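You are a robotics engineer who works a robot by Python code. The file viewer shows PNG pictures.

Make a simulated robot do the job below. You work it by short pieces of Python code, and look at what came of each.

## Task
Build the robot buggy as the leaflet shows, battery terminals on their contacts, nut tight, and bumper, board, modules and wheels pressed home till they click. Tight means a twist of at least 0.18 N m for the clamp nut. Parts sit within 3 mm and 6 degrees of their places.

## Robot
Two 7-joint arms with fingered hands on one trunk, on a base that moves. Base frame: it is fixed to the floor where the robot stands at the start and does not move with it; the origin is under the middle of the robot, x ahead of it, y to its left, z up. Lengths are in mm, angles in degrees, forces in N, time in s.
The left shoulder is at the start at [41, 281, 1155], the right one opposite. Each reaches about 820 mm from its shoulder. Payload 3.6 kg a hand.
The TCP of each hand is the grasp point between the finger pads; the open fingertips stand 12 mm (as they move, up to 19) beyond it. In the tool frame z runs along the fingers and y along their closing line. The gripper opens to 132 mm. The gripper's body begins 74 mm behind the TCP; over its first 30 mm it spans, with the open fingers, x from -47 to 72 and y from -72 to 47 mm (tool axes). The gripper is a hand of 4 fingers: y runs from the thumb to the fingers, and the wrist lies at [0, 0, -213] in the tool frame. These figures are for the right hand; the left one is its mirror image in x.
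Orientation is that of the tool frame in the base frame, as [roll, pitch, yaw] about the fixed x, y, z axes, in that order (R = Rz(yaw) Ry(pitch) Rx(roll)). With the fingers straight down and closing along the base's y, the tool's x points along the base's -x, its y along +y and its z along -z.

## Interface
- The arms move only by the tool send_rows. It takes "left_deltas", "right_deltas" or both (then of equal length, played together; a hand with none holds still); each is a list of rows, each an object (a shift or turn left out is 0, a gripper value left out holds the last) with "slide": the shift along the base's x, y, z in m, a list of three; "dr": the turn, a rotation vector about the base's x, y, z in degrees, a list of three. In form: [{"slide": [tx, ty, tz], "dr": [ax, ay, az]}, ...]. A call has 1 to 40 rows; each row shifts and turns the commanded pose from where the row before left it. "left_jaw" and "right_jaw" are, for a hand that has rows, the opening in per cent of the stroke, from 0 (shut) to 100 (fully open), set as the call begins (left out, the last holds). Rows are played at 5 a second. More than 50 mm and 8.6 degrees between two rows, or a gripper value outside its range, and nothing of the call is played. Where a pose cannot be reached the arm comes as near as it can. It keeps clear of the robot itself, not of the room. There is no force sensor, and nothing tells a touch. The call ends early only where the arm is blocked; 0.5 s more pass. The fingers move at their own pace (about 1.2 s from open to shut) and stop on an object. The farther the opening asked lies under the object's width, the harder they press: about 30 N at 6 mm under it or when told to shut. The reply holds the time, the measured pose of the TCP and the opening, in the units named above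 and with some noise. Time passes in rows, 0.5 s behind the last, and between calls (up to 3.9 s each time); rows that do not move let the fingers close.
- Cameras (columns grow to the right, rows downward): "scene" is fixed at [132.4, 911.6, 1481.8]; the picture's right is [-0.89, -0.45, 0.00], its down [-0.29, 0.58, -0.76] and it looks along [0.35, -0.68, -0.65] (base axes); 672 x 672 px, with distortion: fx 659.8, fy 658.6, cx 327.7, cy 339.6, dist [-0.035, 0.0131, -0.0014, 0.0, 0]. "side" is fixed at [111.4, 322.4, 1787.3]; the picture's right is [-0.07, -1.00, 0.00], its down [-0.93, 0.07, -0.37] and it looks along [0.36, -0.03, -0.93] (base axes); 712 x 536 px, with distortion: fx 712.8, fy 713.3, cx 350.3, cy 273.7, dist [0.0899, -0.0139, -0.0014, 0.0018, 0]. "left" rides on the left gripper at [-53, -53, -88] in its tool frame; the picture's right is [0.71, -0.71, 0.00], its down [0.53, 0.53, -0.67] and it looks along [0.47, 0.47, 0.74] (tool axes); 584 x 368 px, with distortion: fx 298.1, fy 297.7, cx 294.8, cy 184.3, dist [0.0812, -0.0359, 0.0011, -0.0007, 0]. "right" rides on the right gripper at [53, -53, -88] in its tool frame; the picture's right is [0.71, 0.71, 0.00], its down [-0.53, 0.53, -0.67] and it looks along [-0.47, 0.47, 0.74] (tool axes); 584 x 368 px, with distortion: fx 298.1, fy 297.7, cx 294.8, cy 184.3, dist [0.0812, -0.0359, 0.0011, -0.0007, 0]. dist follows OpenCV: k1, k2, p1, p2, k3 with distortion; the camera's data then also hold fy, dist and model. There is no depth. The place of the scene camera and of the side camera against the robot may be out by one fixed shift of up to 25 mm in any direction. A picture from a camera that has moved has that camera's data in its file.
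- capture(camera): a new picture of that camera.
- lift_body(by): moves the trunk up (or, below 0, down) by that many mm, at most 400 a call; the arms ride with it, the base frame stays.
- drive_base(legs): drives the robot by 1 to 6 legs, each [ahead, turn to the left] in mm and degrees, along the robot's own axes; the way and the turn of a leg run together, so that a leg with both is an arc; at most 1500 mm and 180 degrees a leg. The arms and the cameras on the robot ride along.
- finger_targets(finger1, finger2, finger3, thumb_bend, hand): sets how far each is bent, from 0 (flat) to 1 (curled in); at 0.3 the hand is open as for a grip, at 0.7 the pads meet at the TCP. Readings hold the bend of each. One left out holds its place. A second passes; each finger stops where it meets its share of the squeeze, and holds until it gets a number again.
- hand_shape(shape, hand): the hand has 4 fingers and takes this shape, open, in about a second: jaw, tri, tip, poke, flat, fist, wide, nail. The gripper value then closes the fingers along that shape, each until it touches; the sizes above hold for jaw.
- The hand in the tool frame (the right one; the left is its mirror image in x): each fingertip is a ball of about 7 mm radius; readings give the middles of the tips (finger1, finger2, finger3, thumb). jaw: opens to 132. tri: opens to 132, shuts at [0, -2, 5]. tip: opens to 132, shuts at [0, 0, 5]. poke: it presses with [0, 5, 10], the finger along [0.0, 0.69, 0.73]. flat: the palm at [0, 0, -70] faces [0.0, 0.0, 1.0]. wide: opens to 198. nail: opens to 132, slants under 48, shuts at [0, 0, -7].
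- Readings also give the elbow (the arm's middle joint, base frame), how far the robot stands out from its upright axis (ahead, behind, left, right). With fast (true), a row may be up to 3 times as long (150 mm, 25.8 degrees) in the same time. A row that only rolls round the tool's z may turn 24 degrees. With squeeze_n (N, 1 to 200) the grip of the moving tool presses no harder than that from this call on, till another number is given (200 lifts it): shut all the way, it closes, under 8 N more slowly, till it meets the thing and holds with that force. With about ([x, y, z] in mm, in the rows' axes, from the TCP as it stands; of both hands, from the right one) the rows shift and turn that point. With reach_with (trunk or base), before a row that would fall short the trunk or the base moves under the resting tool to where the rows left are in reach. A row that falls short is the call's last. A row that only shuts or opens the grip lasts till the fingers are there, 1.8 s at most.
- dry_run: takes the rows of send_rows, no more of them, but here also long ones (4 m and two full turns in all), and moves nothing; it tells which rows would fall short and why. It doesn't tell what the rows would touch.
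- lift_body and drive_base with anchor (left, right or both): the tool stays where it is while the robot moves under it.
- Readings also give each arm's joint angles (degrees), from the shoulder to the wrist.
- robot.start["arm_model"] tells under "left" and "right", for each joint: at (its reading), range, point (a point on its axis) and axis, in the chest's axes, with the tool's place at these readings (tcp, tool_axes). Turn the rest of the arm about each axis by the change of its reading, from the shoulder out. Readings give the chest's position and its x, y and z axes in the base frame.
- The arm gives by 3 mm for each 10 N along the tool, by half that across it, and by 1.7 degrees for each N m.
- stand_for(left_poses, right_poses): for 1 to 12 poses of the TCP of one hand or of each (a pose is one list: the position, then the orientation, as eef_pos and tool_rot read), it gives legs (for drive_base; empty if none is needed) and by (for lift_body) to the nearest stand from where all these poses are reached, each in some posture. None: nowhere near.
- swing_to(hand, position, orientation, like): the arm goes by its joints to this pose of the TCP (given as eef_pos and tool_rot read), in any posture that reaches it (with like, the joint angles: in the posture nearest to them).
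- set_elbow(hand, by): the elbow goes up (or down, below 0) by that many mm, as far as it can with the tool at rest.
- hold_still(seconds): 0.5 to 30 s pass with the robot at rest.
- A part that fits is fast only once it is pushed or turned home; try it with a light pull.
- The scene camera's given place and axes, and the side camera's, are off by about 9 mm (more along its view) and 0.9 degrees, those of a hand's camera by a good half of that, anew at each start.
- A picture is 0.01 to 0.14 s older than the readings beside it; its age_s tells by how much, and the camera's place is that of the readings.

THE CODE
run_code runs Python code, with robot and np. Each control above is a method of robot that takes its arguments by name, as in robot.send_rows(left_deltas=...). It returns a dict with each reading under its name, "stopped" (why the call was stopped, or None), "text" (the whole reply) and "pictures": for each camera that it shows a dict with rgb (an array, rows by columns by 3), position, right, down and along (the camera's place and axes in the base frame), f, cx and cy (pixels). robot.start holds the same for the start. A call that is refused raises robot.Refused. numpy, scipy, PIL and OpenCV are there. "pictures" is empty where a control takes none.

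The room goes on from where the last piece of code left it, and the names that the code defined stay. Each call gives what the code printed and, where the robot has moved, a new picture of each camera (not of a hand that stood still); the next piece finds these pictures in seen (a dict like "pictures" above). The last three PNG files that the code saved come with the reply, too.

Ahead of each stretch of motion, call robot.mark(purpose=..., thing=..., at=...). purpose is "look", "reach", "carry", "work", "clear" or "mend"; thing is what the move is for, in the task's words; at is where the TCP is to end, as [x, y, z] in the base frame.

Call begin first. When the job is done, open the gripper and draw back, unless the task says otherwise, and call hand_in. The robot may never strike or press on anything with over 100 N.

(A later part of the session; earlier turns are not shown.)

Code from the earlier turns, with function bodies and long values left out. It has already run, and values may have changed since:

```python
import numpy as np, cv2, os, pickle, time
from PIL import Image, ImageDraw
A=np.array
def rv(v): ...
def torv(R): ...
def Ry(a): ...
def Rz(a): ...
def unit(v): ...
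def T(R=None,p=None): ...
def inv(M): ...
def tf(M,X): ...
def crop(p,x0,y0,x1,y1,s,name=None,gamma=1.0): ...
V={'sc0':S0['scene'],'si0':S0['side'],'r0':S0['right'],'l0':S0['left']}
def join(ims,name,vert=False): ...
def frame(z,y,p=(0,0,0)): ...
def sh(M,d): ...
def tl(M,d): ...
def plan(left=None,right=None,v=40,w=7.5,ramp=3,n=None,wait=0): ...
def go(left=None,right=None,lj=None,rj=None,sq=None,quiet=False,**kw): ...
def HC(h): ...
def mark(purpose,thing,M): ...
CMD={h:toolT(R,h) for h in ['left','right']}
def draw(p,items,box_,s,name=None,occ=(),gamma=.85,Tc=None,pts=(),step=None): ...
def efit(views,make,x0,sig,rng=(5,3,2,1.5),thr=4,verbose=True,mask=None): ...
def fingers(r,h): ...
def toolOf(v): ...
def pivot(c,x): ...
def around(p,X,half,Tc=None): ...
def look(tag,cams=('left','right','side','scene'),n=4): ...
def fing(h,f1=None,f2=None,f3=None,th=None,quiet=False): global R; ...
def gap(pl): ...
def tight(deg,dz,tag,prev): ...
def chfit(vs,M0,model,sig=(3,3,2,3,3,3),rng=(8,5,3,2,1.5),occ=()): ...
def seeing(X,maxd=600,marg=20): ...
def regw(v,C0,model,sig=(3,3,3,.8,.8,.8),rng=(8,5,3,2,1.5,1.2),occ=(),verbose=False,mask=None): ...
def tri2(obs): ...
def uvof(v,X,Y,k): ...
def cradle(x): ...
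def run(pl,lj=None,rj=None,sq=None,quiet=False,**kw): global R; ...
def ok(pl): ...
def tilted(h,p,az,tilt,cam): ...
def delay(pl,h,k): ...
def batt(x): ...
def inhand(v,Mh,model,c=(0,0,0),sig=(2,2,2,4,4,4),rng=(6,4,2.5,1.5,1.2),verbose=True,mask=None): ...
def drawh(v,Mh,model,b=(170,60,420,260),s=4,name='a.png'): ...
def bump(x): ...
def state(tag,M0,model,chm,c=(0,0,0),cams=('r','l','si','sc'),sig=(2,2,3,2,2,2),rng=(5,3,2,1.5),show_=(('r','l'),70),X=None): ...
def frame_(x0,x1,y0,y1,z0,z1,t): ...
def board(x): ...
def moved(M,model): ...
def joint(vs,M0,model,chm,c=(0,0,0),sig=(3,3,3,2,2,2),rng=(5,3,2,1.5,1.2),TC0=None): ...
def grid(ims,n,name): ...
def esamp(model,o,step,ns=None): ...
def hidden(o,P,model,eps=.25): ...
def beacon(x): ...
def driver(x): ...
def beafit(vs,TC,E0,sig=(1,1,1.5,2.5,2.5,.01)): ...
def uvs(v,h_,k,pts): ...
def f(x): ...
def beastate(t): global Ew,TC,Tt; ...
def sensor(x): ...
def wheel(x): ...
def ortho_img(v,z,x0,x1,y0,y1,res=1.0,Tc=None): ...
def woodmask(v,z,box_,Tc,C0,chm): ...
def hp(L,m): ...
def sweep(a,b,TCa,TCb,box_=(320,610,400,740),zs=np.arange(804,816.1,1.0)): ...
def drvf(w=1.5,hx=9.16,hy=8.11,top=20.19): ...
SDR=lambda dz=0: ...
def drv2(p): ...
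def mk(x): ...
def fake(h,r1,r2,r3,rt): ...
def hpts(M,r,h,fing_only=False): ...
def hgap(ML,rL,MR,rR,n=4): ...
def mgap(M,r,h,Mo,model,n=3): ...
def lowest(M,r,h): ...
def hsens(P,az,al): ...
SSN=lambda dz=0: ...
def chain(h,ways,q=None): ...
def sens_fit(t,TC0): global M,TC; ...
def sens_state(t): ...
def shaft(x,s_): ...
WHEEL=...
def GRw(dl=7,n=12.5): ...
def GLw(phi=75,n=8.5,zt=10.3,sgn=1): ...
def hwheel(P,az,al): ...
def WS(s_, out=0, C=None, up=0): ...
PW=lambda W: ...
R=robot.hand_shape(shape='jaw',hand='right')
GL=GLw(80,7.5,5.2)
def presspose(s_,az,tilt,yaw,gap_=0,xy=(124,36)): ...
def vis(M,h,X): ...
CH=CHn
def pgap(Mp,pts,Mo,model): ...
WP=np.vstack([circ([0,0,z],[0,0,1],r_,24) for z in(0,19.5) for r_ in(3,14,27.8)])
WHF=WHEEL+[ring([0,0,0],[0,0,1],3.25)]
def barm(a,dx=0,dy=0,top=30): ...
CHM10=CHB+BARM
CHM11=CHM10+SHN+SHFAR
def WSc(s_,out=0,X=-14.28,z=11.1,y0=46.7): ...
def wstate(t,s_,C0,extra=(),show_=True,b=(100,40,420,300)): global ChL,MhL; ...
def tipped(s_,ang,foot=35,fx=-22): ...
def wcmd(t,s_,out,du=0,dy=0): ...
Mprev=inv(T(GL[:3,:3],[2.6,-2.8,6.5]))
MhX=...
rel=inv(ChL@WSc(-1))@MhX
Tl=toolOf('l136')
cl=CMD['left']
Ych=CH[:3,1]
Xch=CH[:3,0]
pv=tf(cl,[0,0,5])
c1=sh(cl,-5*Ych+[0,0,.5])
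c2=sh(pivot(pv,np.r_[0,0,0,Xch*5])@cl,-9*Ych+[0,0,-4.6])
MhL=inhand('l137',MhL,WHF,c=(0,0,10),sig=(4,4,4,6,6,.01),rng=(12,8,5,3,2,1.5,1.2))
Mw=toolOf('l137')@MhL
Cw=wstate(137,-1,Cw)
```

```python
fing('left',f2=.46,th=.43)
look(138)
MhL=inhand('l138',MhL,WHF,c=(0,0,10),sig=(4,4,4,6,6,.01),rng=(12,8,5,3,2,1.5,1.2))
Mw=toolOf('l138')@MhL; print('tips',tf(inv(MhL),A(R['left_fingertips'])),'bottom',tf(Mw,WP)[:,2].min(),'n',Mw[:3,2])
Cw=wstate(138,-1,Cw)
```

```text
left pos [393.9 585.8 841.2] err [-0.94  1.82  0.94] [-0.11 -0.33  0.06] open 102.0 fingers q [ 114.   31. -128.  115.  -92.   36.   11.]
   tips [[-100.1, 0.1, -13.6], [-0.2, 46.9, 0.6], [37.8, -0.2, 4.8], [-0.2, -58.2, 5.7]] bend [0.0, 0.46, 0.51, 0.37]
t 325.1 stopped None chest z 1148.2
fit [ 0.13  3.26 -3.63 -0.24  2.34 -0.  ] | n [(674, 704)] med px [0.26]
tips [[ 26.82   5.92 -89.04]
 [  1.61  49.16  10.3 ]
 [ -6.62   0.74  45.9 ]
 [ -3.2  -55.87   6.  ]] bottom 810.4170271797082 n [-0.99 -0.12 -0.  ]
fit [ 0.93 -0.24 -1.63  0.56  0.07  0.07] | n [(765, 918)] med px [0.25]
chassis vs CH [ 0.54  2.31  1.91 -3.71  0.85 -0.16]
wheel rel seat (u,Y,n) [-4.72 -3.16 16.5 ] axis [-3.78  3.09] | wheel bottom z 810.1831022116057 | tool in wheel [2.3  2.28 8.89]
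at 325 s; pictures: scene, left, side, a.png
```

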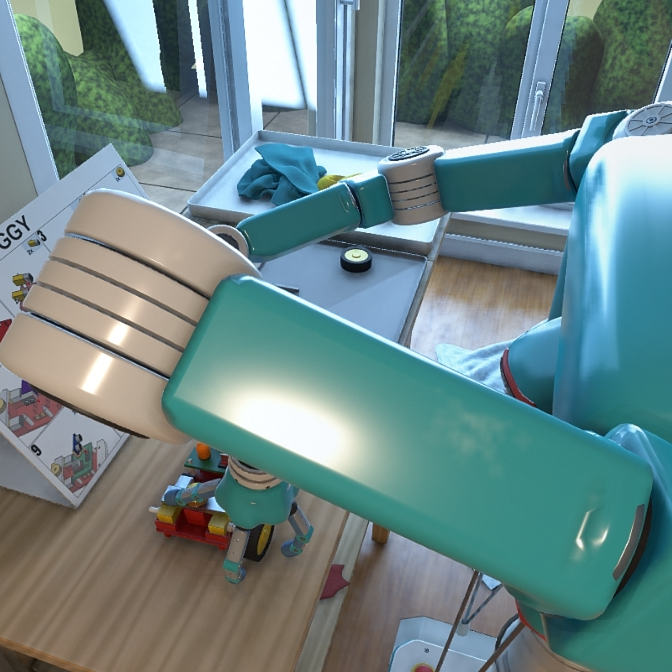

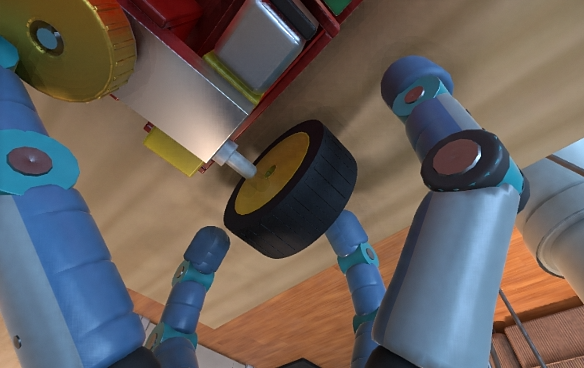

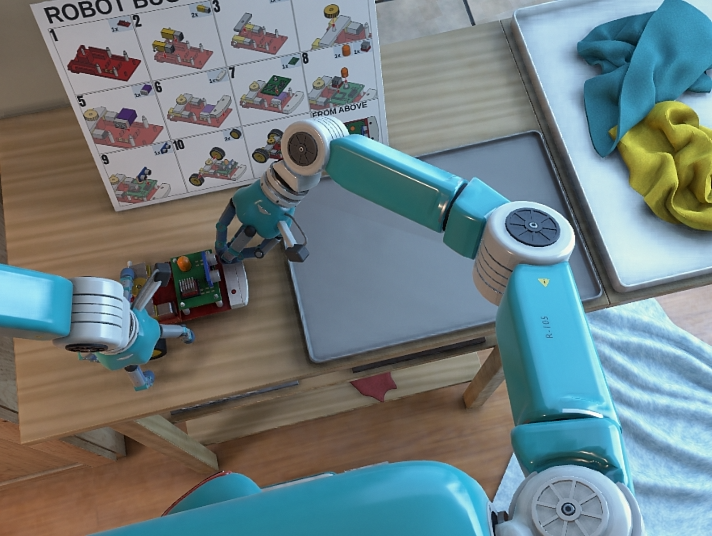

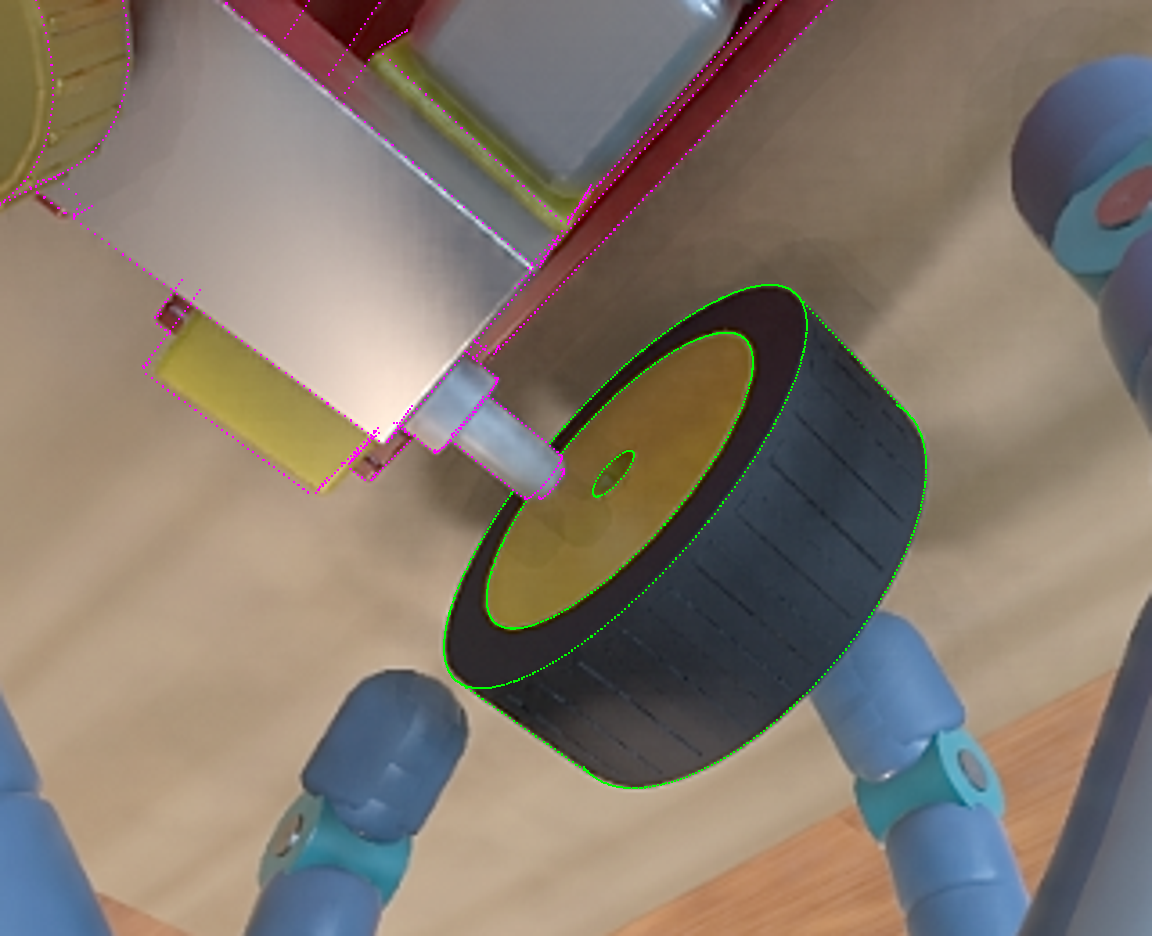

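```python
GA=frame([-1,0,0],[0,0,1],[28.3,0,9.77])
def upright(Mw,roll,s_):
    n=unit([Mw[0,2],Mw[1,2],0]); u_=A([0,0,1.]); return T(np.stack([u_,np.cross(n,u_),n],1),Mw[:3,3])@T(Rz(-s_*roll))
Wt=upright(Mw,20,-1); print('hand dir in chassis',inv(CH)[:3,:3]@Wt[:3,0])
FA=lambda r_,ri=95:fake('left',ri,r_,ri,r_)
print('at table',mgap(Wt@GA,FA(23),'left',Cw,CHM11,3),lowest(Wt@GA,FA(23,75),'left'))
for ro in(15,20,25):
    Ms=Cw@WSc(-1)@T(Rz(ro))@GA; print(ro,'seat',mgap(Ms,FA(13,75),'left',Cw,CHM11,2),'open',mgap(Ms,FA(19),'left',Cw,CHM11,2),lowest(Ms,FA(13,75),'left'))
cl=CMD['left']; off=cl@inv(toolOf('l138'))
c1=sh(cl,-3*Ych+[0,0,40]); pre=off@tl(Wt@GA,[0,0,-20])
pl=plan(left=[c1,pre],v=20,w=7.8); ok(pl); print(len(pl['left']))
for i,m in enumerate(pl['left']): print(i,mgap(m,R if i<4 else FA(35),'left',Cw,CHM11,1),mgap(m,R if i<4 else FA(23),'left',Mw,WHEEL,1),hgap(m,FA(35),CMD['right'],R,1))
```

```text
hand dir in chassis [-0.34  0.02  0.94]
at table [(4.5, 'th0', [-19.0, -51.0, 29.0]), (5.8, 'th0', [-20.0, -49.0, 32.0]), (5.9, 'th0', [-19.0, -51.0, 29.0])] (826.8, 'f10')
15 seat [(3.8, 'th0', [-20.0, -43.0, 34.0]), (4.1, 'th0', [-20.0, -43.0, 34.0])] open [(3.4, 'th0', [-20.0, -37.0, 34.0]), (3.8, 'th0', [-20.0, -37.0, 34.0])] (839.2, 'f10')
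20 seat [(3.2, 'th0', [-22.0, -43.0, 33.0]), (5.8, 'th0', [-22.0, -43.0, 33.0])] open [(2.8, 'th0', [-22.0, -37.0, 33.0]), (5.5, 'th0', [-22.0, -37.0, 33.0])] (832.3, 'f10')
25 seat [(2.5, 'th0', [-24.0, -43.0, 32.0]), (7.4, 'th0', [-24.0, -43.0, 32.0])] open [(2.0, 'th0', [-24.0, -37.0, 32.0]), (7.1, 'th0', [-24.0, -37.0, 32.0])] (825.5, 'f10')
DRY: ['every row is in reach']
18
0 [(0.2, 'f10', [-10.0, 16.0, 48.0])] [(10.5, 'f20', [2.0, 47.0, 9.0])] [('Lca-Rf1', 66.4)]
1 [(2.5, 'f10', [-10.0, 19.0, 49.0])] [(10.9, 'f20', [6.0, 47.0, 10.0])] [('Lca-Rf1', 69.1)]
2 [(8.4, 'f10', [-10.0, 23.0, 54.0])] [(13.4, 'f20', [17.0, 46.0, 10.0])] [('Lca-Rf1', 76.1)]
3 [(21.6, 'f10', [-11.0, 21.0, 70.0])] [(19.6, 'f30', [25.0, -2.0, 47.0])] [('Lca-Rf1', 88.1)]
4 [(22.2, 'f10', [-18.0, 16.0, 70.0])] [(7.5, 'f20', [37.0, 23.0, 13.0])] [('Lca-Rf1', 96.9)]
5 [(24.9, 'f10', [-31.0, 15.0, 67.0])] [(7.7, 'f20', [37.0, 24.0, 16.0])] [('Lth-Rf1', 99.8)]
6 [(23.7, 'th0', [19.0, -66.0, 47.0])] [(7.6, 'f20', [37.0, 24.0, 18.0])] [('Lth-Rf1', 98.8)]
7 [(20.3, 'th0', [16.0, -61.0, 48.0])] [(7.3, 'th0', [40.0, -17.0, -0.0])] [('Lth-Rf1', 99.0)]
8 [(17.5, 'th0', [13.0, -57.0, 49.0])] [(7.1, 'th0', [40.0, -14.0, -3.0])] [('Lth-Rf1', 100.6)]
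9 [(15.4, 'th0', [10.0, -54.0, 49.0])] [(7.3, 'th0', [41.0, -12.0, -5.0])] [('Lth-Rf1', 103.4)]
10 [(14.0, 'th0', [6.0, -50.0, 50.0])] [(7.8, 'th0', [41.0, -9.0, -8.0])] [('Lth-Rf1', 107.4)]
11 [(13.1, 'th0', [1.0, -47.0, 50.0])] [(8.4, 'th0', [41.0, -5.0, -9.0])] [('Lth-Rf1', 112.4)]
12 [(12.4, 'th0', [-3.0, -45.0, 50.0])] [(9.2, 'th0', [41.0, -2.0, -11.0])] [('Lth-Rf1', 118.3)]
13 [(11.9, 'th0', [-8.0, -42.0, 50.0])] [(10.1, 'th0', [41.0, 2.0, -12.0])] [('Lf3-Rf1', 115.3)]
14 [(12.0, 'th0', [-13.0, -41.0, 49.0])] [(10.4, 'f20', [39.0, 15.0, 32.0])] [('Lf3-Rf1', 105.6)]
15 [(13.1, 'th0', [-18.0, -40.0, 49.0])] [(10.7, 'f20', [40.0, 14.0, 32.0])] [('Lf3-Rf1', 97.7)]
16 [(14.2, 'th0', [-21.0, -39.0, 49.0])] [(10.8, 'f20', [41.0, 13.0, 32.0])] [('Lf3-Rf1', 93.3)]
17 [(14.8, 'th0', [-22.0, -39.0, 48.0])] [(10.8, 'f20', [41.0, 12.0, 32.0])] [('Lf3-Rf1', 91.7)]
at 325 s; pictures: scene, side
```

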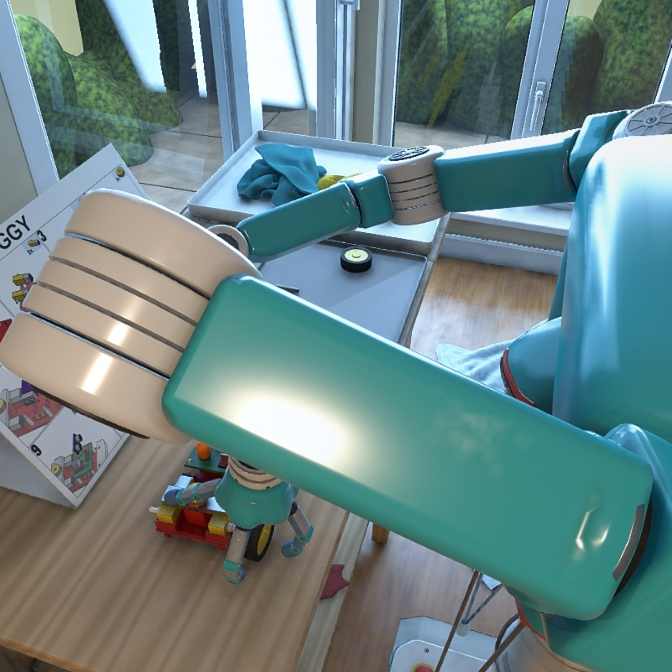

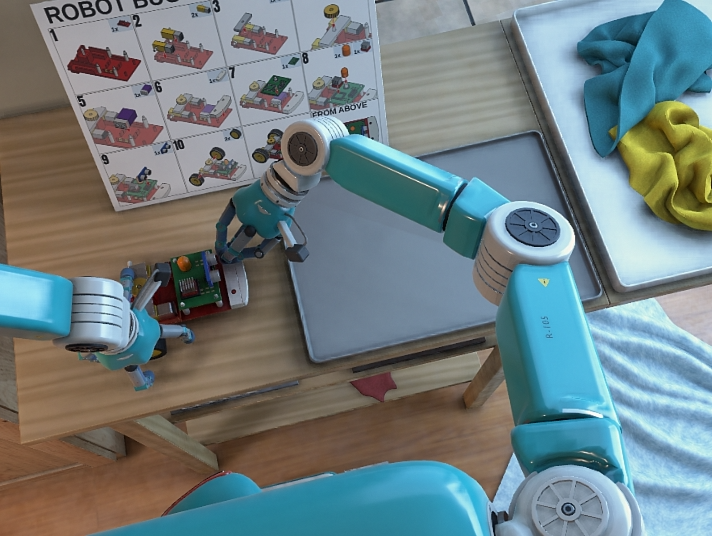

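```python
Wt=upright(Mw,18,-1); pre=off@tl(Wt@GA,[0,0,-20])
mark('mend','wheel',pre)
go(left=c1,v=18,ramp=2,quiet=True)
run(plan(left=pre,v=20,w=8,ramp=2),lj=34)
look(139)
def wfit(v,M0,sig=(4,4,4,4,4,.01),rng=(12,8,5,3,2,1.5,1.2)): return inhand(v,M0,WHF,c=(0,0,10),sig=sig,rng=rng)
MhL=wfit('l139',inv(toolOf('l139'))@Wt)
print('tips',tf(inv(MhL),A(R['left_fingertips'])),'tool',inv(MhL)[:3,3])
Cw=wstate(139,-1,Cw,b=(120,0,440,260))
```

```text
left pos [392.2 598.2 883.2] err [-0.45  1.81 -0.71] [0.08 0.13 0.08] open 34.0 tip q [ 115.   47. -131.  117.  -63.   23.   61.]
   tips [[-96.0, -0.1, -10.5], [-0.2, 22.7, 4.7], [91.3, -0.6, -6.0], [0.1, -24.5, 5.6]] bend [0.05, 0.6, 0.09, 0.6]
t 329.5 stopped None chest z 1148.5
fit [-1.43 -2.16  0.72 -0.11 -0.08  0.  ] | n [(386, 390)] med px [0.23]
tips [[ 58.45  96.67   8.37]
 [ 43.38   0.76  30.8 ]
 [ 53.81 -90.63   6.93]
 [ 42.07   0.71 -16.39]] tool [47.88  0.68  8.06]
fit [ 3.   -0.26  0.63 -1.   -0.53 -0.29] | n [(2000, 2326)] med px [0.33]
chassis vs CH [ 3.9   1.67  1.96 -4.71  0.3  -0.4 ]
wheel rel seat (u,Y,n) [-6.48 -2.65 16.83] axis [-4.83  2.92] | wheel bottom z 809.4985335171478 | tool in wheel [47.89  0.68  8.06]
at 329 s; pictures: scene, left, side, a.png
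```

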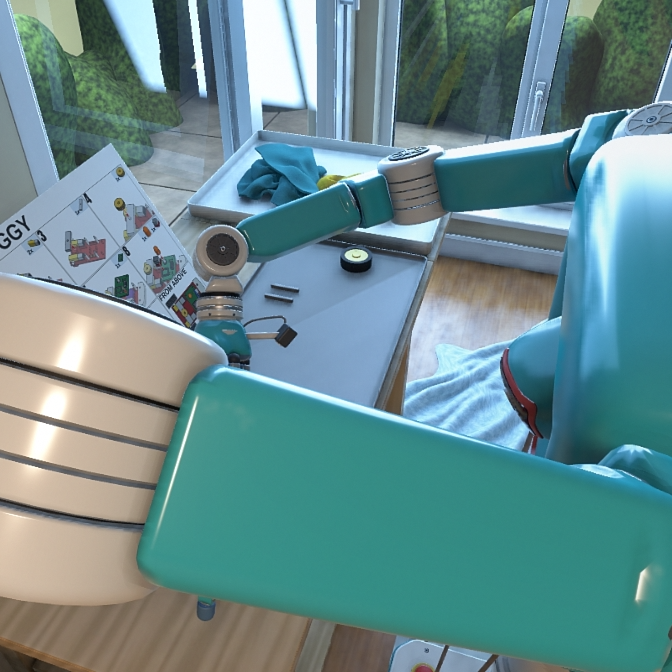

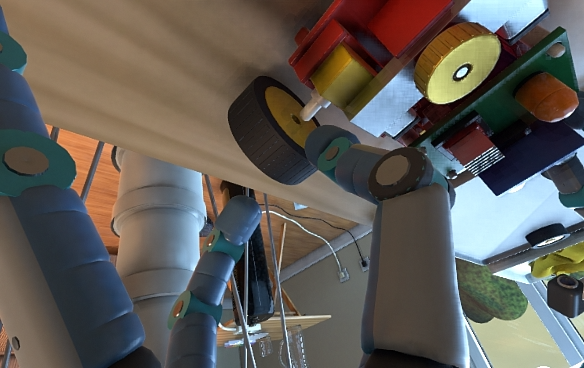

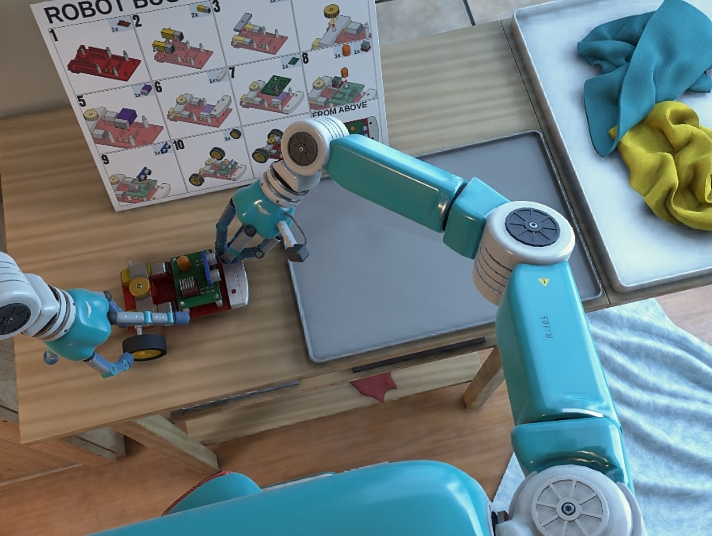

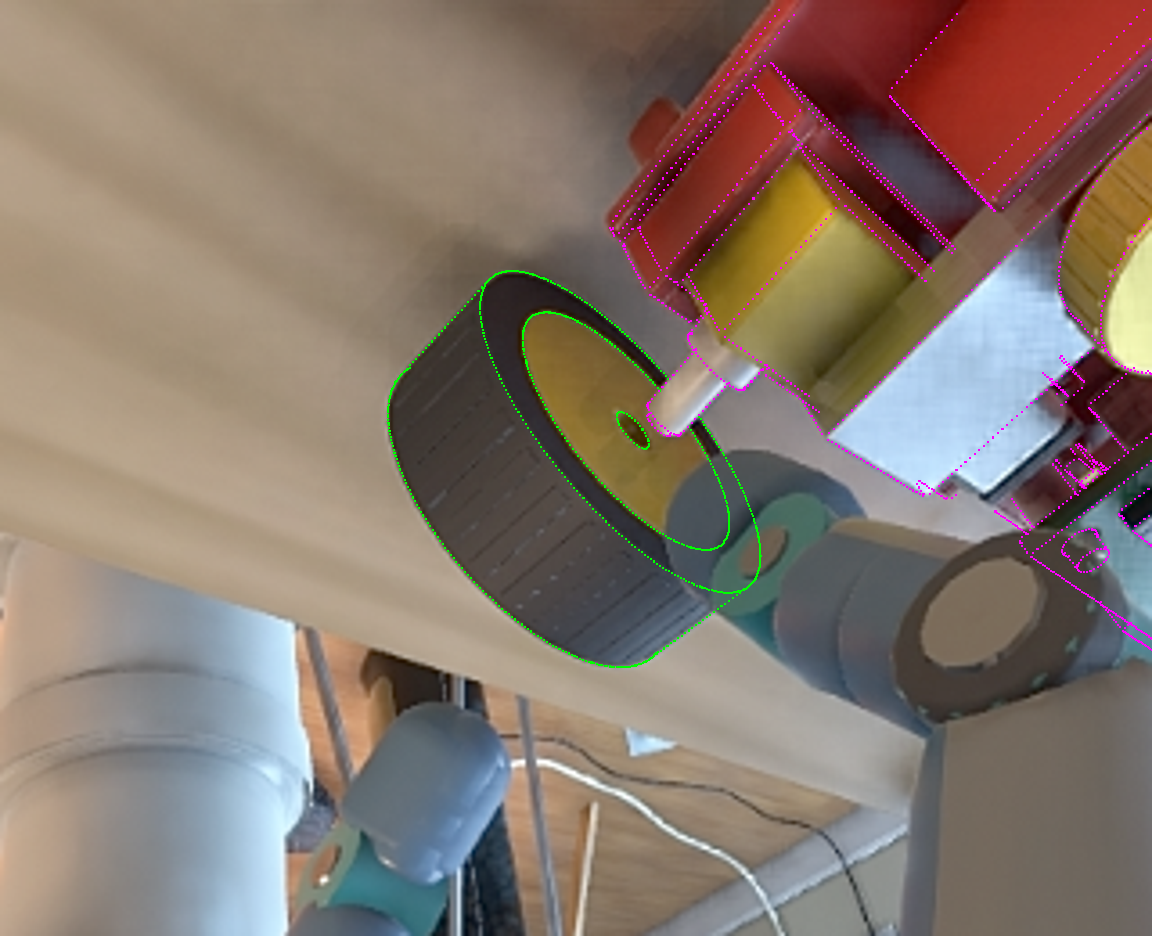

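```python
c=CMD['left']@MhL@sh(GA,[0,0,.6])
mark('reach','wheel',c)
go(left=c,v=8,ramp=2,quiet=True)
look(140,('left',))
MhL=wfit('l140',inv(GA)); print('tips',tf(inv(MhL),A(R['left_fingertips']))[[1,3]],'tool',inv(MhL)[:3,3])
e=inv(MhL)[:3,3]-GA[:3,3]
if np.linalg.norm(e)<2.5:
    g=CMD['left']@MhL@GA
    run(plan(left=g,n=1,wait=3),lj=0,sq=30)
    look(141)
    MhL=wfit('l141',inv(GA)); print('tips',tf(inv(MhL),A(R['left_fingertips']))[[1,3]],'tool',inv(MhL)[:3,3])
    Cw=wstate(141,-1,Cw,b=(150,20,430,250))
```

```text
fit [-1.   -0.08 -1.11 -0.07 -0.03 -0.  ] | n [(449, 456)] med px [0.24]
tips [[ 24.62   0.25  33.57]
 [ 23.69   0.01 -13.63]] tool [29.3   0.08 10.87]
left pos [392.  592.2 863.5] err [-0.38  2.95 -1.05] [0.09 0.38 0.19] open 14.3 tip q [ 114.   42. -133.  116.  -66.   19.   64.]
   tips [[-91.7, 0.2, -5.9], [0.2, 14.8, 4.7], [90.0, -0.2, -3.7], [0.1, -11.5, 3.7]] bend [0.1, 0.65, 0.12, 0.66]
t 331.8 stopped None chest z 1148.5
fit [ 1.94  0.68  0.87 -0.04 -2.5  -0.  ] | n [(397, 408)] med px [0.23]
tips [[22.24 -0.89 22.74]
 [22.09 -0.77 -3.58]] tool [26.29 -0.68  7.75]
fit [-1.06  0.25  1.44  0.16 -0.07  0.05] | n [(2086, 2416)] med px [0.33]
chassis vs CH [ 2.84  2.11  3.49 -4.55  0.24 -0.35]
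wheel rel seat (u,Y,n) [-5.4  -0.96 17.32] axis [-6.91  2.19] | wheel bottom z 811.5596263353196 | tool in wheel [26.29 -0.68  7.75]
at 332 s; pictures: scene, left, side, a.png
```

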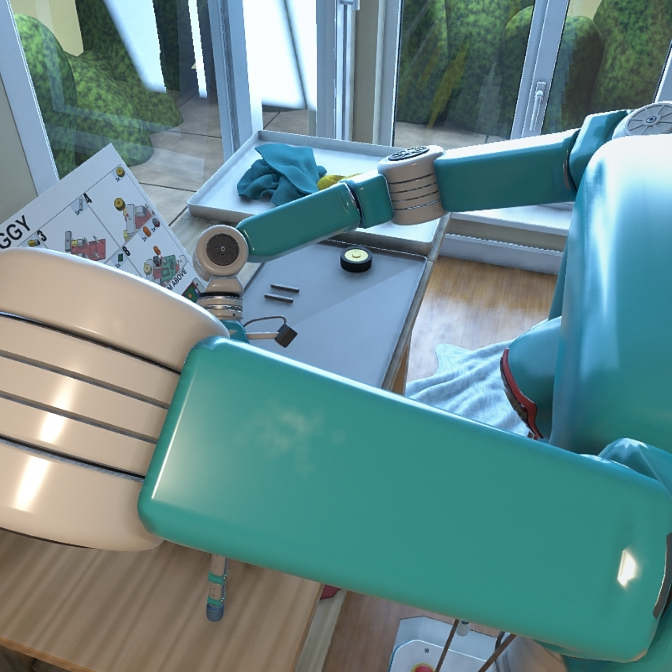

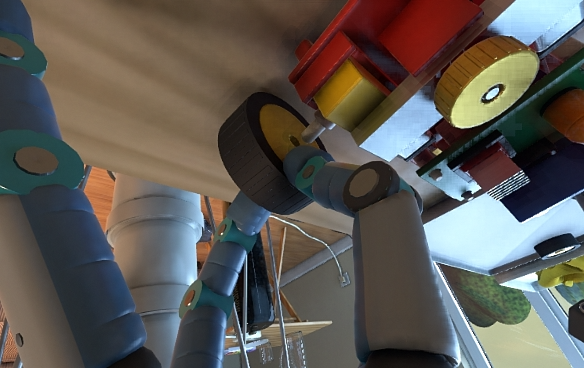

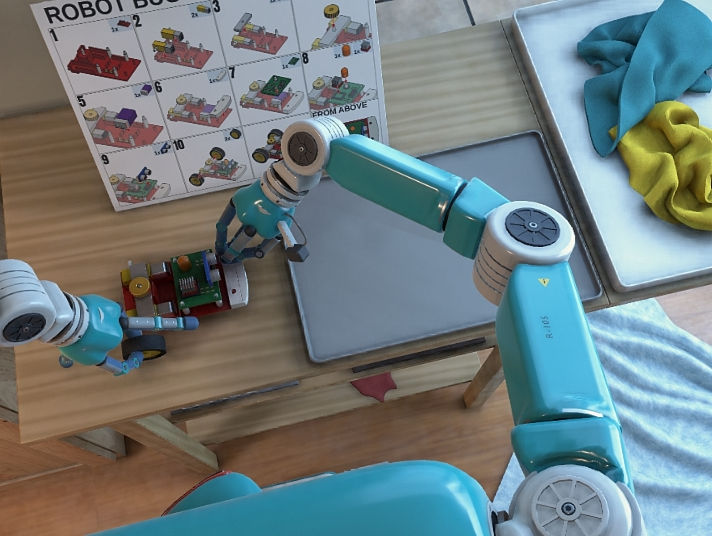

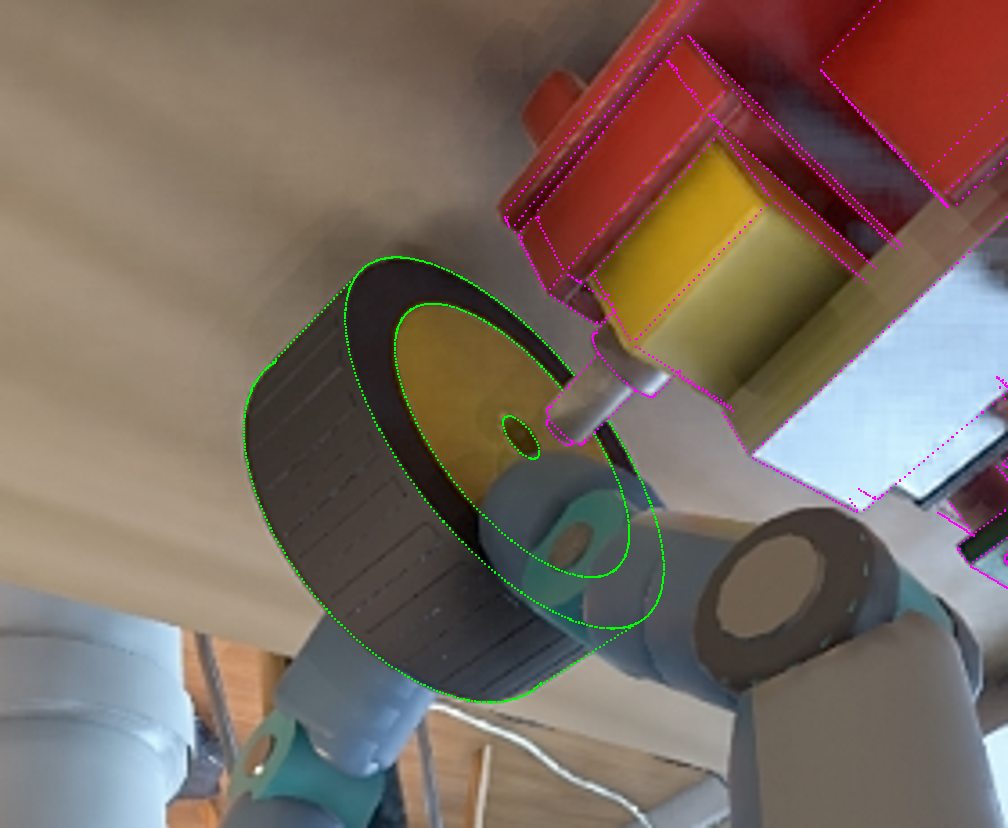

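```python
def chin(v,C0,occ):
    p=V[v]; Tc=HC('left'); C=inv(toolOf(v))@C0; pv=[-5,-35,20]
    x=efit([(p,Tc,[(np.eye(4),fingers(p['R'],'left'))]+occ)],lambda x:(C@pivot(pv,x),CHM10),np.zeros(6),[3,3,3,3,3,3],rng=(10,7,5,3,2,1.5,1.2),verbose=False); return C@pivot(pv,x)
vs=['l133','l138','l139','l141']; CC={}; OC={}
for v in vs:
    Mh_={'l133':inv(T(GL[:3,:3],[2.6,-2.8,7.0])),'l138':inv(toolOf('l138'))@Mw,'l139':inv(toolOf('l139'))@Mw,'l141':MhL}[v]
    CC[v]=chin(v,Cw,[(Mh_,WHEEL)])
x=efit([(V[v],inv(CC[v])@HC('left'),[(np.eye(4),CHM10)]) for v in vs],lambda x:(np.eye(4),shaft(x,-1)),[-14.28,11.1,58.2,46.7,3.03,5.03,.6,.2],[1,1,1,1,.2,.2,1,1],rng=(3,2,1.5,1.2))
ims=[]
for v in vs:
    Tc=inv(CC[v])@HC('left'); X=A([-14.3,-52,11]); h=int(12*298/np.linalg.norm(Tc[:3,3]-X))
    ims.append(draw(V[v],[(np.eye(4),shaft(x,-1))],around(V[v],X,h,Tc),230/h,Tc=Tc,gamma=.7))
grid(ims,4,'a.png'); xs_near=x
```

```text
fit [-14.51  11.    58.14  46.86   3.05   4.92   1.4    0.05] | n [(101, 113), (99, 108), (64, 71), (77, 80)] med px [0.34, 0.26, 0.2, 0.22]
at 332 s; pictures: a.png
```

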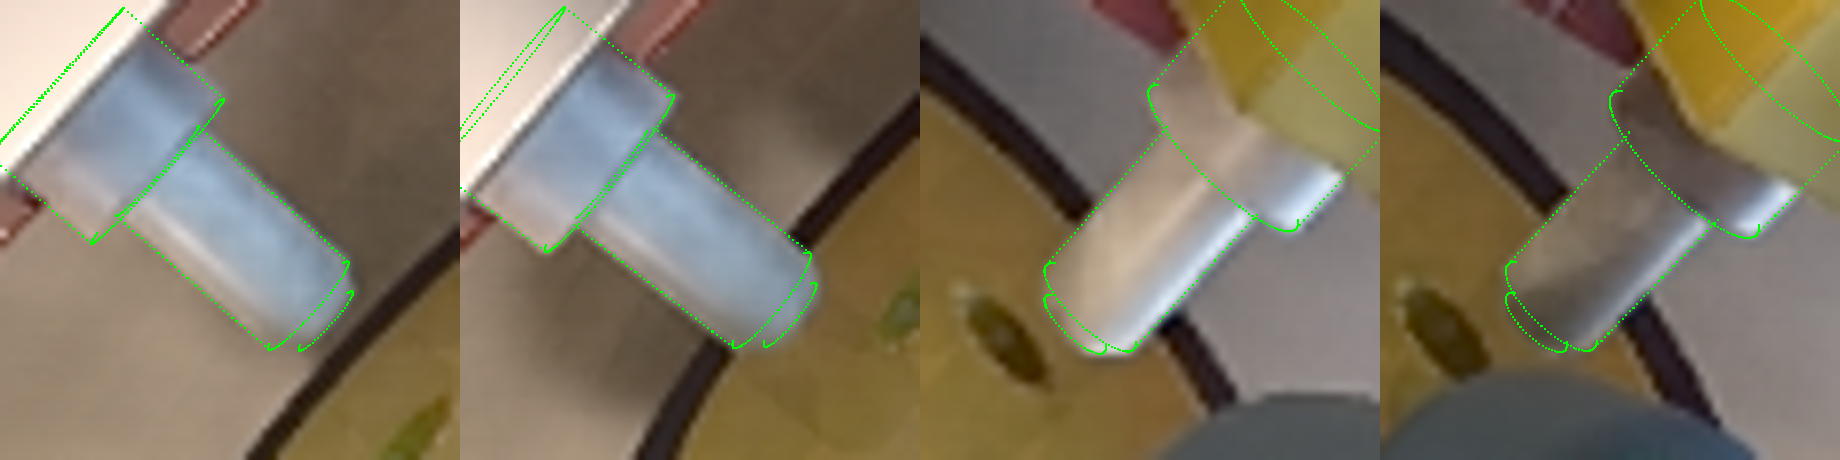

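```python
SHP={-1:A([-14.5,11.0,58.15,46.8,3.05,4.95,1.2,0.]),1:A([-14.4,11.0,58.15,46.8,3.05,4.95,0,0.])}
def WSc(s_,out=0):
    X,Zs,yt,yb,r,rb,a,b=SHP[s_]; n=unit([np.radians(a),s_,np.radians(b)]); u_=unit(A([0,0,1.])-n[2]*n)
    return T(np.stack([u_,np.cross(n,u_),n],1),A([X,s_*52,Zs])+n*(yb-52+out))
CHM11=CHM10+shaft(SHP[-1],-1)+shaft(SHP[1],1)
def wcmd(t,s_,out,du=0,dy=0,square=1.0):
    v='l%d'%t; S=ChL@WSc(s_,out)@T(None,[du,dy,0]); a=np.cross(MhL[:3,2],S[:3,2]); Rm=rv(np.degrees(a)*square)
    want=T(Rm@MhL[:3,:3],S[:3,3])@inv(MhL)
    return V[v]['cmd']['left']@want
c1=wcmd(141,-1,16.5,du=-1,square=.8); c2=wcmd(141,-1,13.6)
mark('carry','wheel',c2)
go(left=[c1,c2],v=2.5,w=2.5,ramp=1)
look(142)
Cw=wstate(142,-1,Cw,b=(150,20,430,250))
```

```text
left pos [397.5 592.7 871.5] err [-1.3   1.84  1.02] [-0.1  -0.19 -0.17] open 14.3 tip q [ 109.   47. -125.  111.  -56.   30.   57.]
   tips [[-76.4, 0.4, 3.5], [0.2, 14.8, 4.7], [75.0, 0.4, 4.0], [0.1, -11.5, 3.7]] bend [0.27, 0.65, 0.27, 0.66]
t 333.3 stopped None chest z 1148.5
fit [-0.13 -0.8  -0.95  0.61 -0.14 -0.09] | n [(2139, 2485)] med px [0.36]
chassis vs CH [ 2.81  1.47  2.97 -3.94  0.09 -0.43]
wheel rel seat (u,Y,n) [ 2.93 -0.18 13.01] axis [-0.62  0.22] | wheel bottom z 819.2490207524081 | tool in wheel [26.16 -0.67  7.43]
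at 333 s; pictures: scene, left, side, a.png
```

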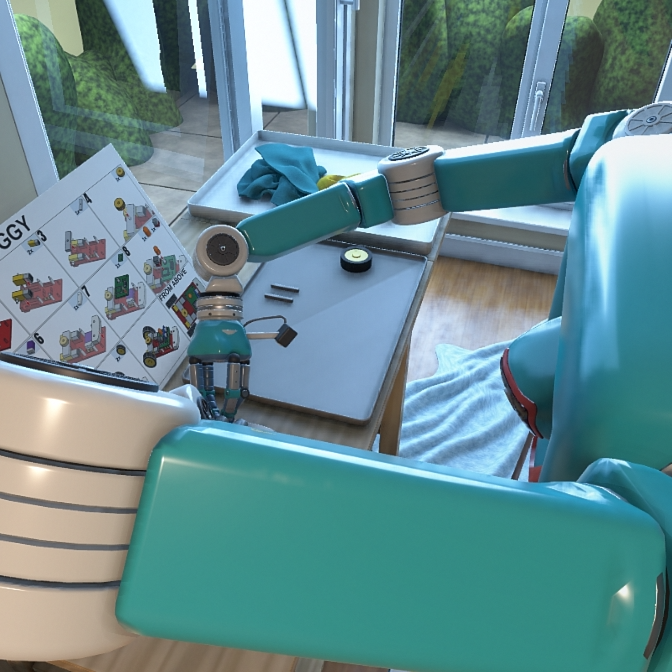

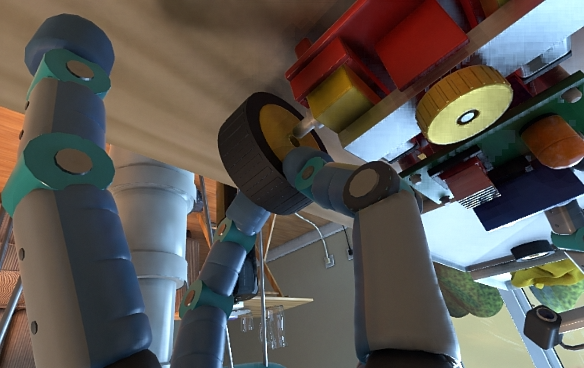

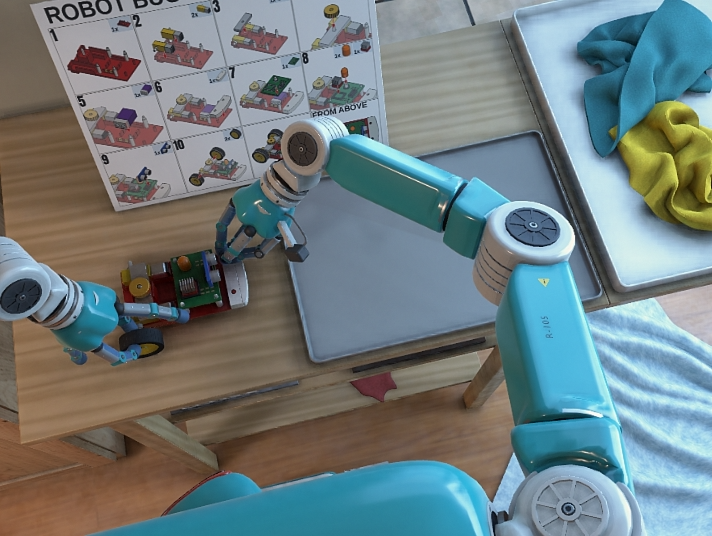

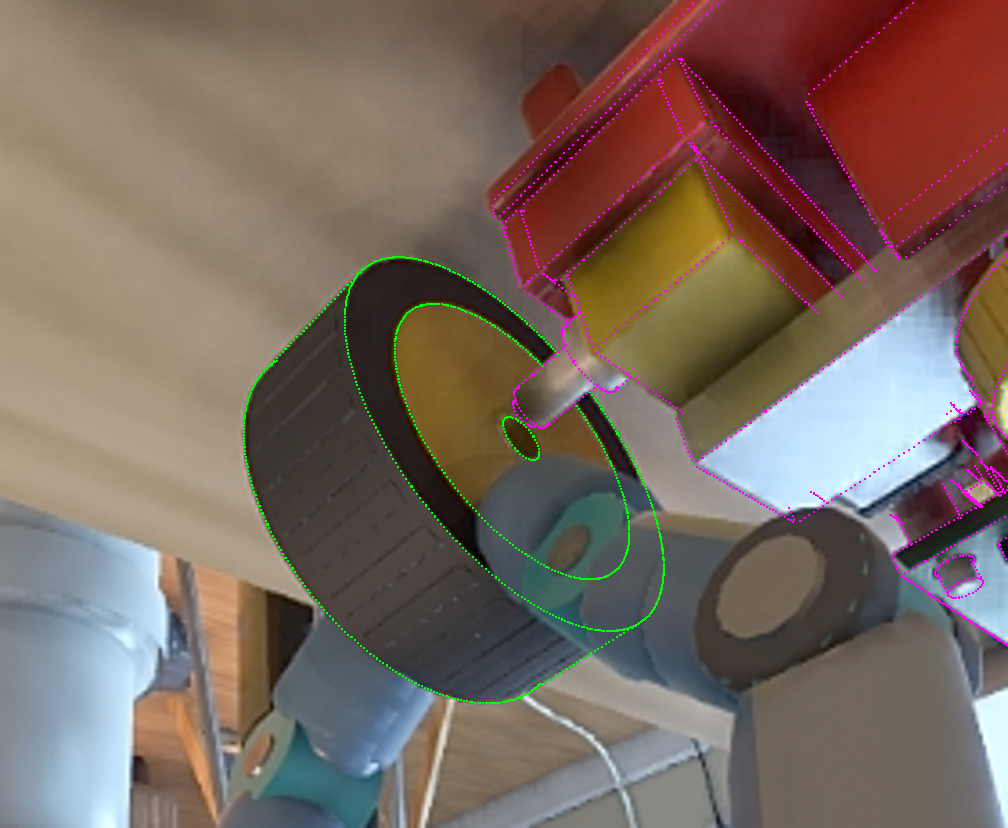

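```python
c=wcmd(142,-1,12.6,du=.1,square=.7)
go(left=c,n=2,quiet=True)
look(143,('left',))
Cw=wstate(143,-1,Cw,b=(230,70,360,190))
```

```text
fit [-0.3  -0.2   0.23  0.13 -0.01  0.14] | n [(2092, 2513)] med px [0.36]
chassis vs CH [ 2.43  1.36  3.29 -3.81  0.09 -0.28]
wheel rel seat (u,Y,n) [-0.09 -0.03 12.89] axis [ 0.19 -0.26] | wheel bottom z 816.5324604237557 | tool in wheel [26.16 -0.67  7.43]
at 334 s; pictures: scene, side, a.png
```

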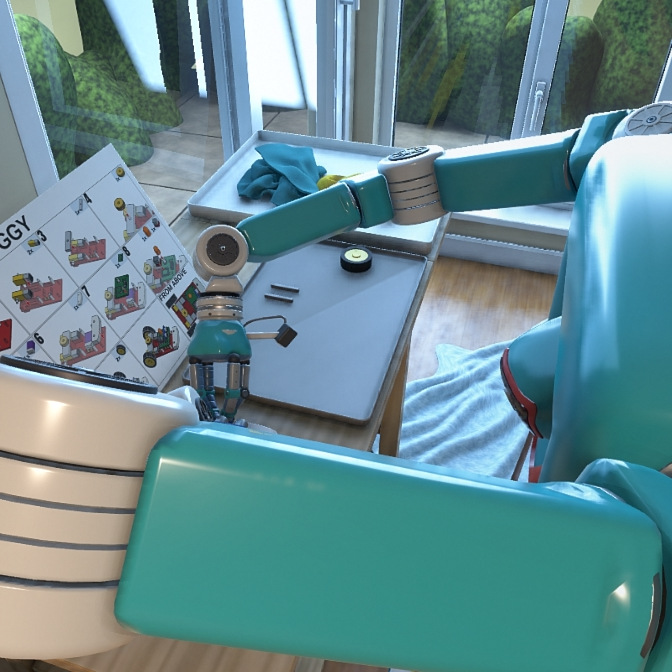

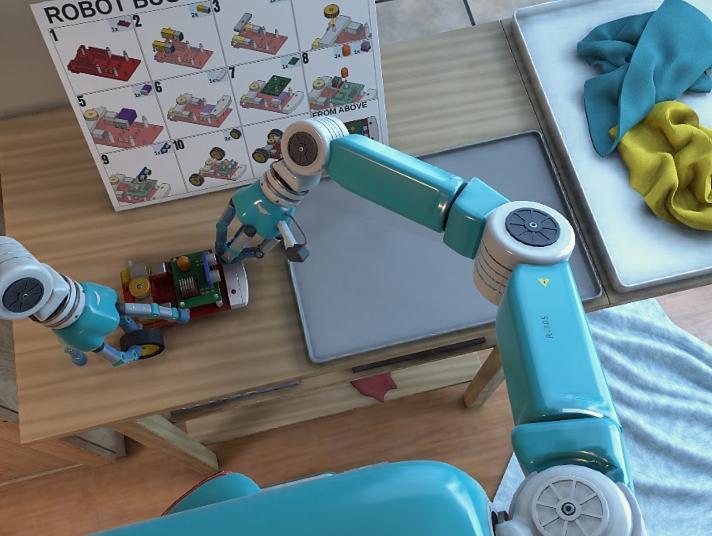

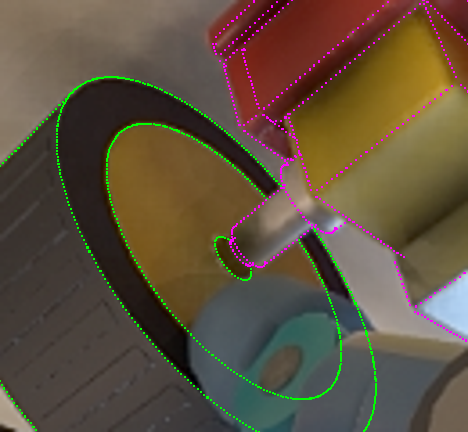

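```python
c=wcmd(143,-1,7.8,du=0.1,square=0)
go(left=c,v=1.6,ramp=1,quiet=True)
look(144,('left',))
Cw=wstate(144,-1,Cw,b=(190,40,400,220))
```

```text
fit [-0.35  2.73 -1.15  0.16  0.11 -0.8 ] | n [(2139, 2506)] med px [0.38]
chassis vs CH [ 2.54  3.99  2.05 -3.65  0.15 -1.09]
wheel rel seat (u,Y,n) [-0.27  0.27 10.18] axis [ 1.44 -0.8 ] | wheel bottom z 814.9850945286763 | tool in wheel [26.11 -1.31  7.73]
at 335 s; pictures: scene, left, side, a.png
```

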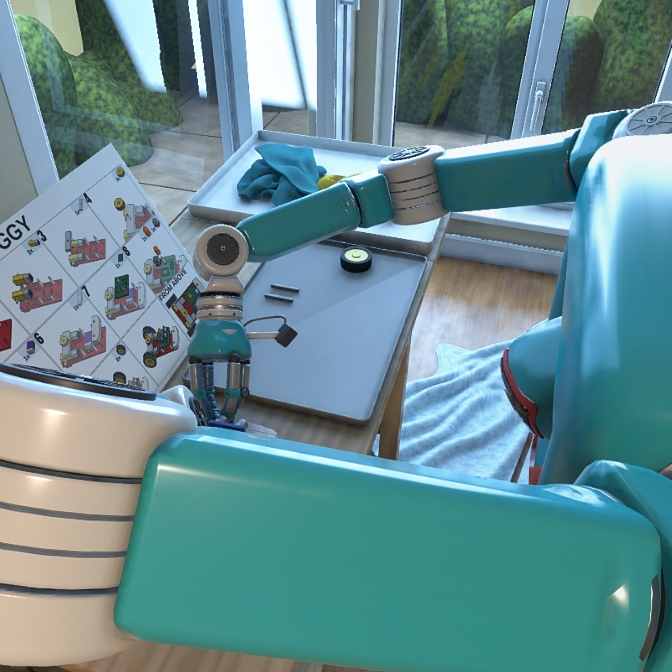

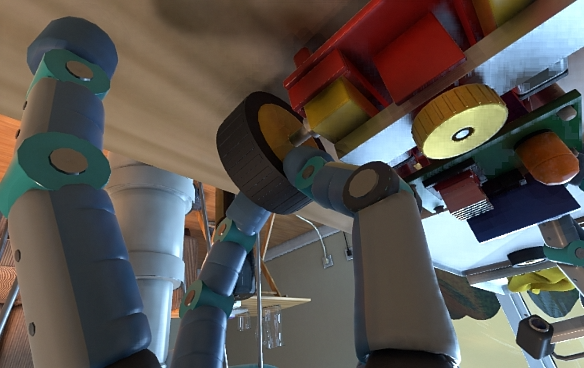

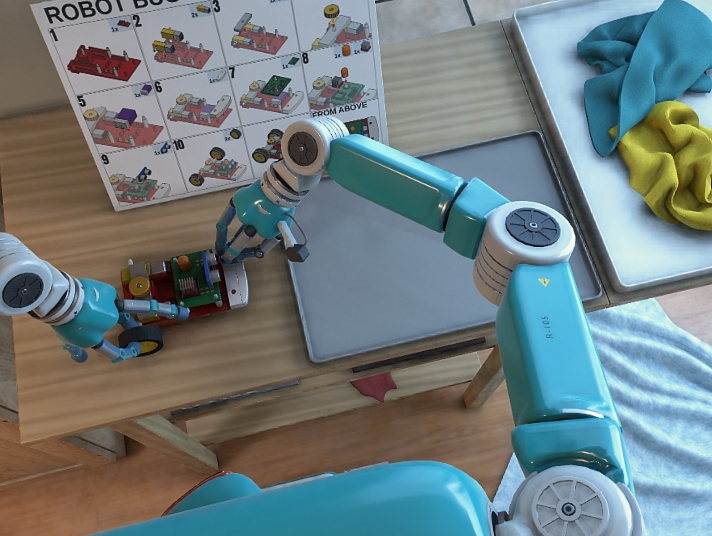

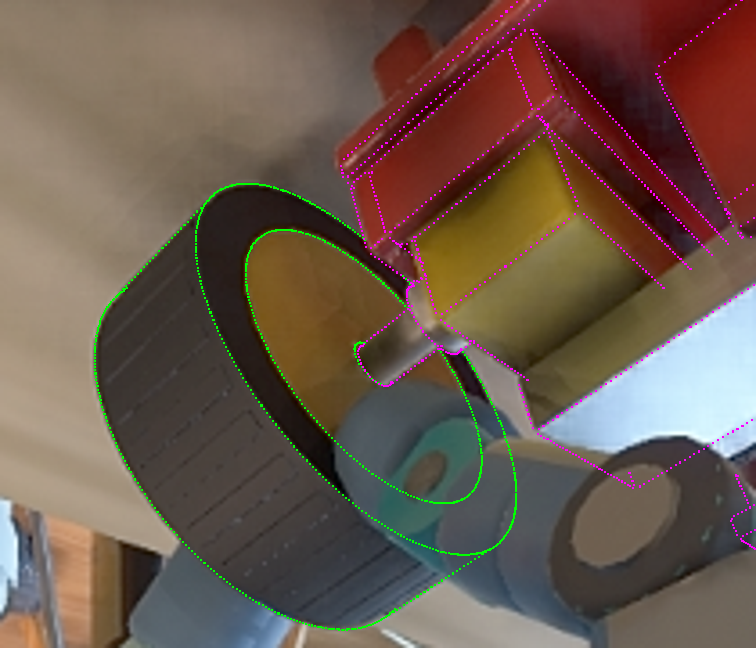

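```python
import types
fs=[k for k,v in globals().items() if isinstance(v,types.FunctionType)]
print(fs)
look(145)
join([Image.fromarray(V['si145']['rgb']),Image.fromarray(V['sc145']['rgb'])],'a.png')
join([crop(V['l145'],0,0,584,368,1.6),crop(V['r145'],0,0,584,368,1.6)],'b.png')
```

```text
['crop', 'cap', 'least_squares', 'rv', 'rpy', 'torpy', 'torv', 'Rx', 'Ry', 'Rz', 'unit', 'T', 'inv', 'tf', 'D6', 'ortho', 'nomT', 'camT', 'projT', 'proj', 'ray', 'onz', 'tri', 'cz', 'BA', 'toolT', 'show', 'circ', 'ball', 'join', 'tiles', 'nomHC', 'fk', 'chestT', 'standT', 'ik', 'down', 'sh', 'EXTRA', 'frame', 'tl', 'dist', 'dense', 'ease', 'sample', 'nrows', 'rows', 'plan', 'jpath', 'dry', 'status', 'run', 'go', 'grip', 'snap', 'HC', 'mark', 'hand_over', 'b1', 'b2', '_E', 'map_coordinates', 'gaussian_filter', 'box', 'cyl', 'ring', 'seg', 'hidden', 'esamp', 'visible', 'draw', 'efit', 'pfit', 'pp', 'onplane', 'motor', 'peek', 'take', 'tipd', '_E2', 'fingers', 'hview', 'mk', 'motor_pose', 'errs', 'voffs', 'toolOf', 'corr', 'ok', 'wview', 'chassis', 'fitCH', 'body', 'reg', 'pivot', 'locate', 'around', 'views', 'look', 'toward', 'fing', 'flat', 'hand_pts', 'gap', 'toolIn', 'corr2', 'bar', 'u', 'nut', 'hole', 'nutstate', 'spin', 'nutz', 'tight', 'chfit', 'seeing', 'regw', 'tri2', 'uvof', 'cradle', 'batt', 'tilted', 'delay', 'inhand', 'drawh', 'bump', 'state', 'frame_', 'board', 'moved', 'joint', 'grid', '_esamp0', '_hidden0', 'beacon', 'driver', 'beafit', 'uvs', 'beastate', 'sensor', 'wheel', 'ortho_img', 'woodmask', 'hp', 'sweep', 'drvf', 'SDR', 'drv2', 'fake', 'hpts', 'hgap', 'mgap', 'lowest', 'hsens', 'SSN', 'chain', 'sens_state', 'sens_fit', 'shaft', 'GRw', 'GLw', 'hwheel', 'WS', 'PW', 'presspose', 'vis', 'pgap', 'barm', 'WSc', 'wstate', 'tipped', 'wcmd', 'upright', 'FA', 'wfit', 'chin']
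at 335 s; pictures: a.png, b.png
```

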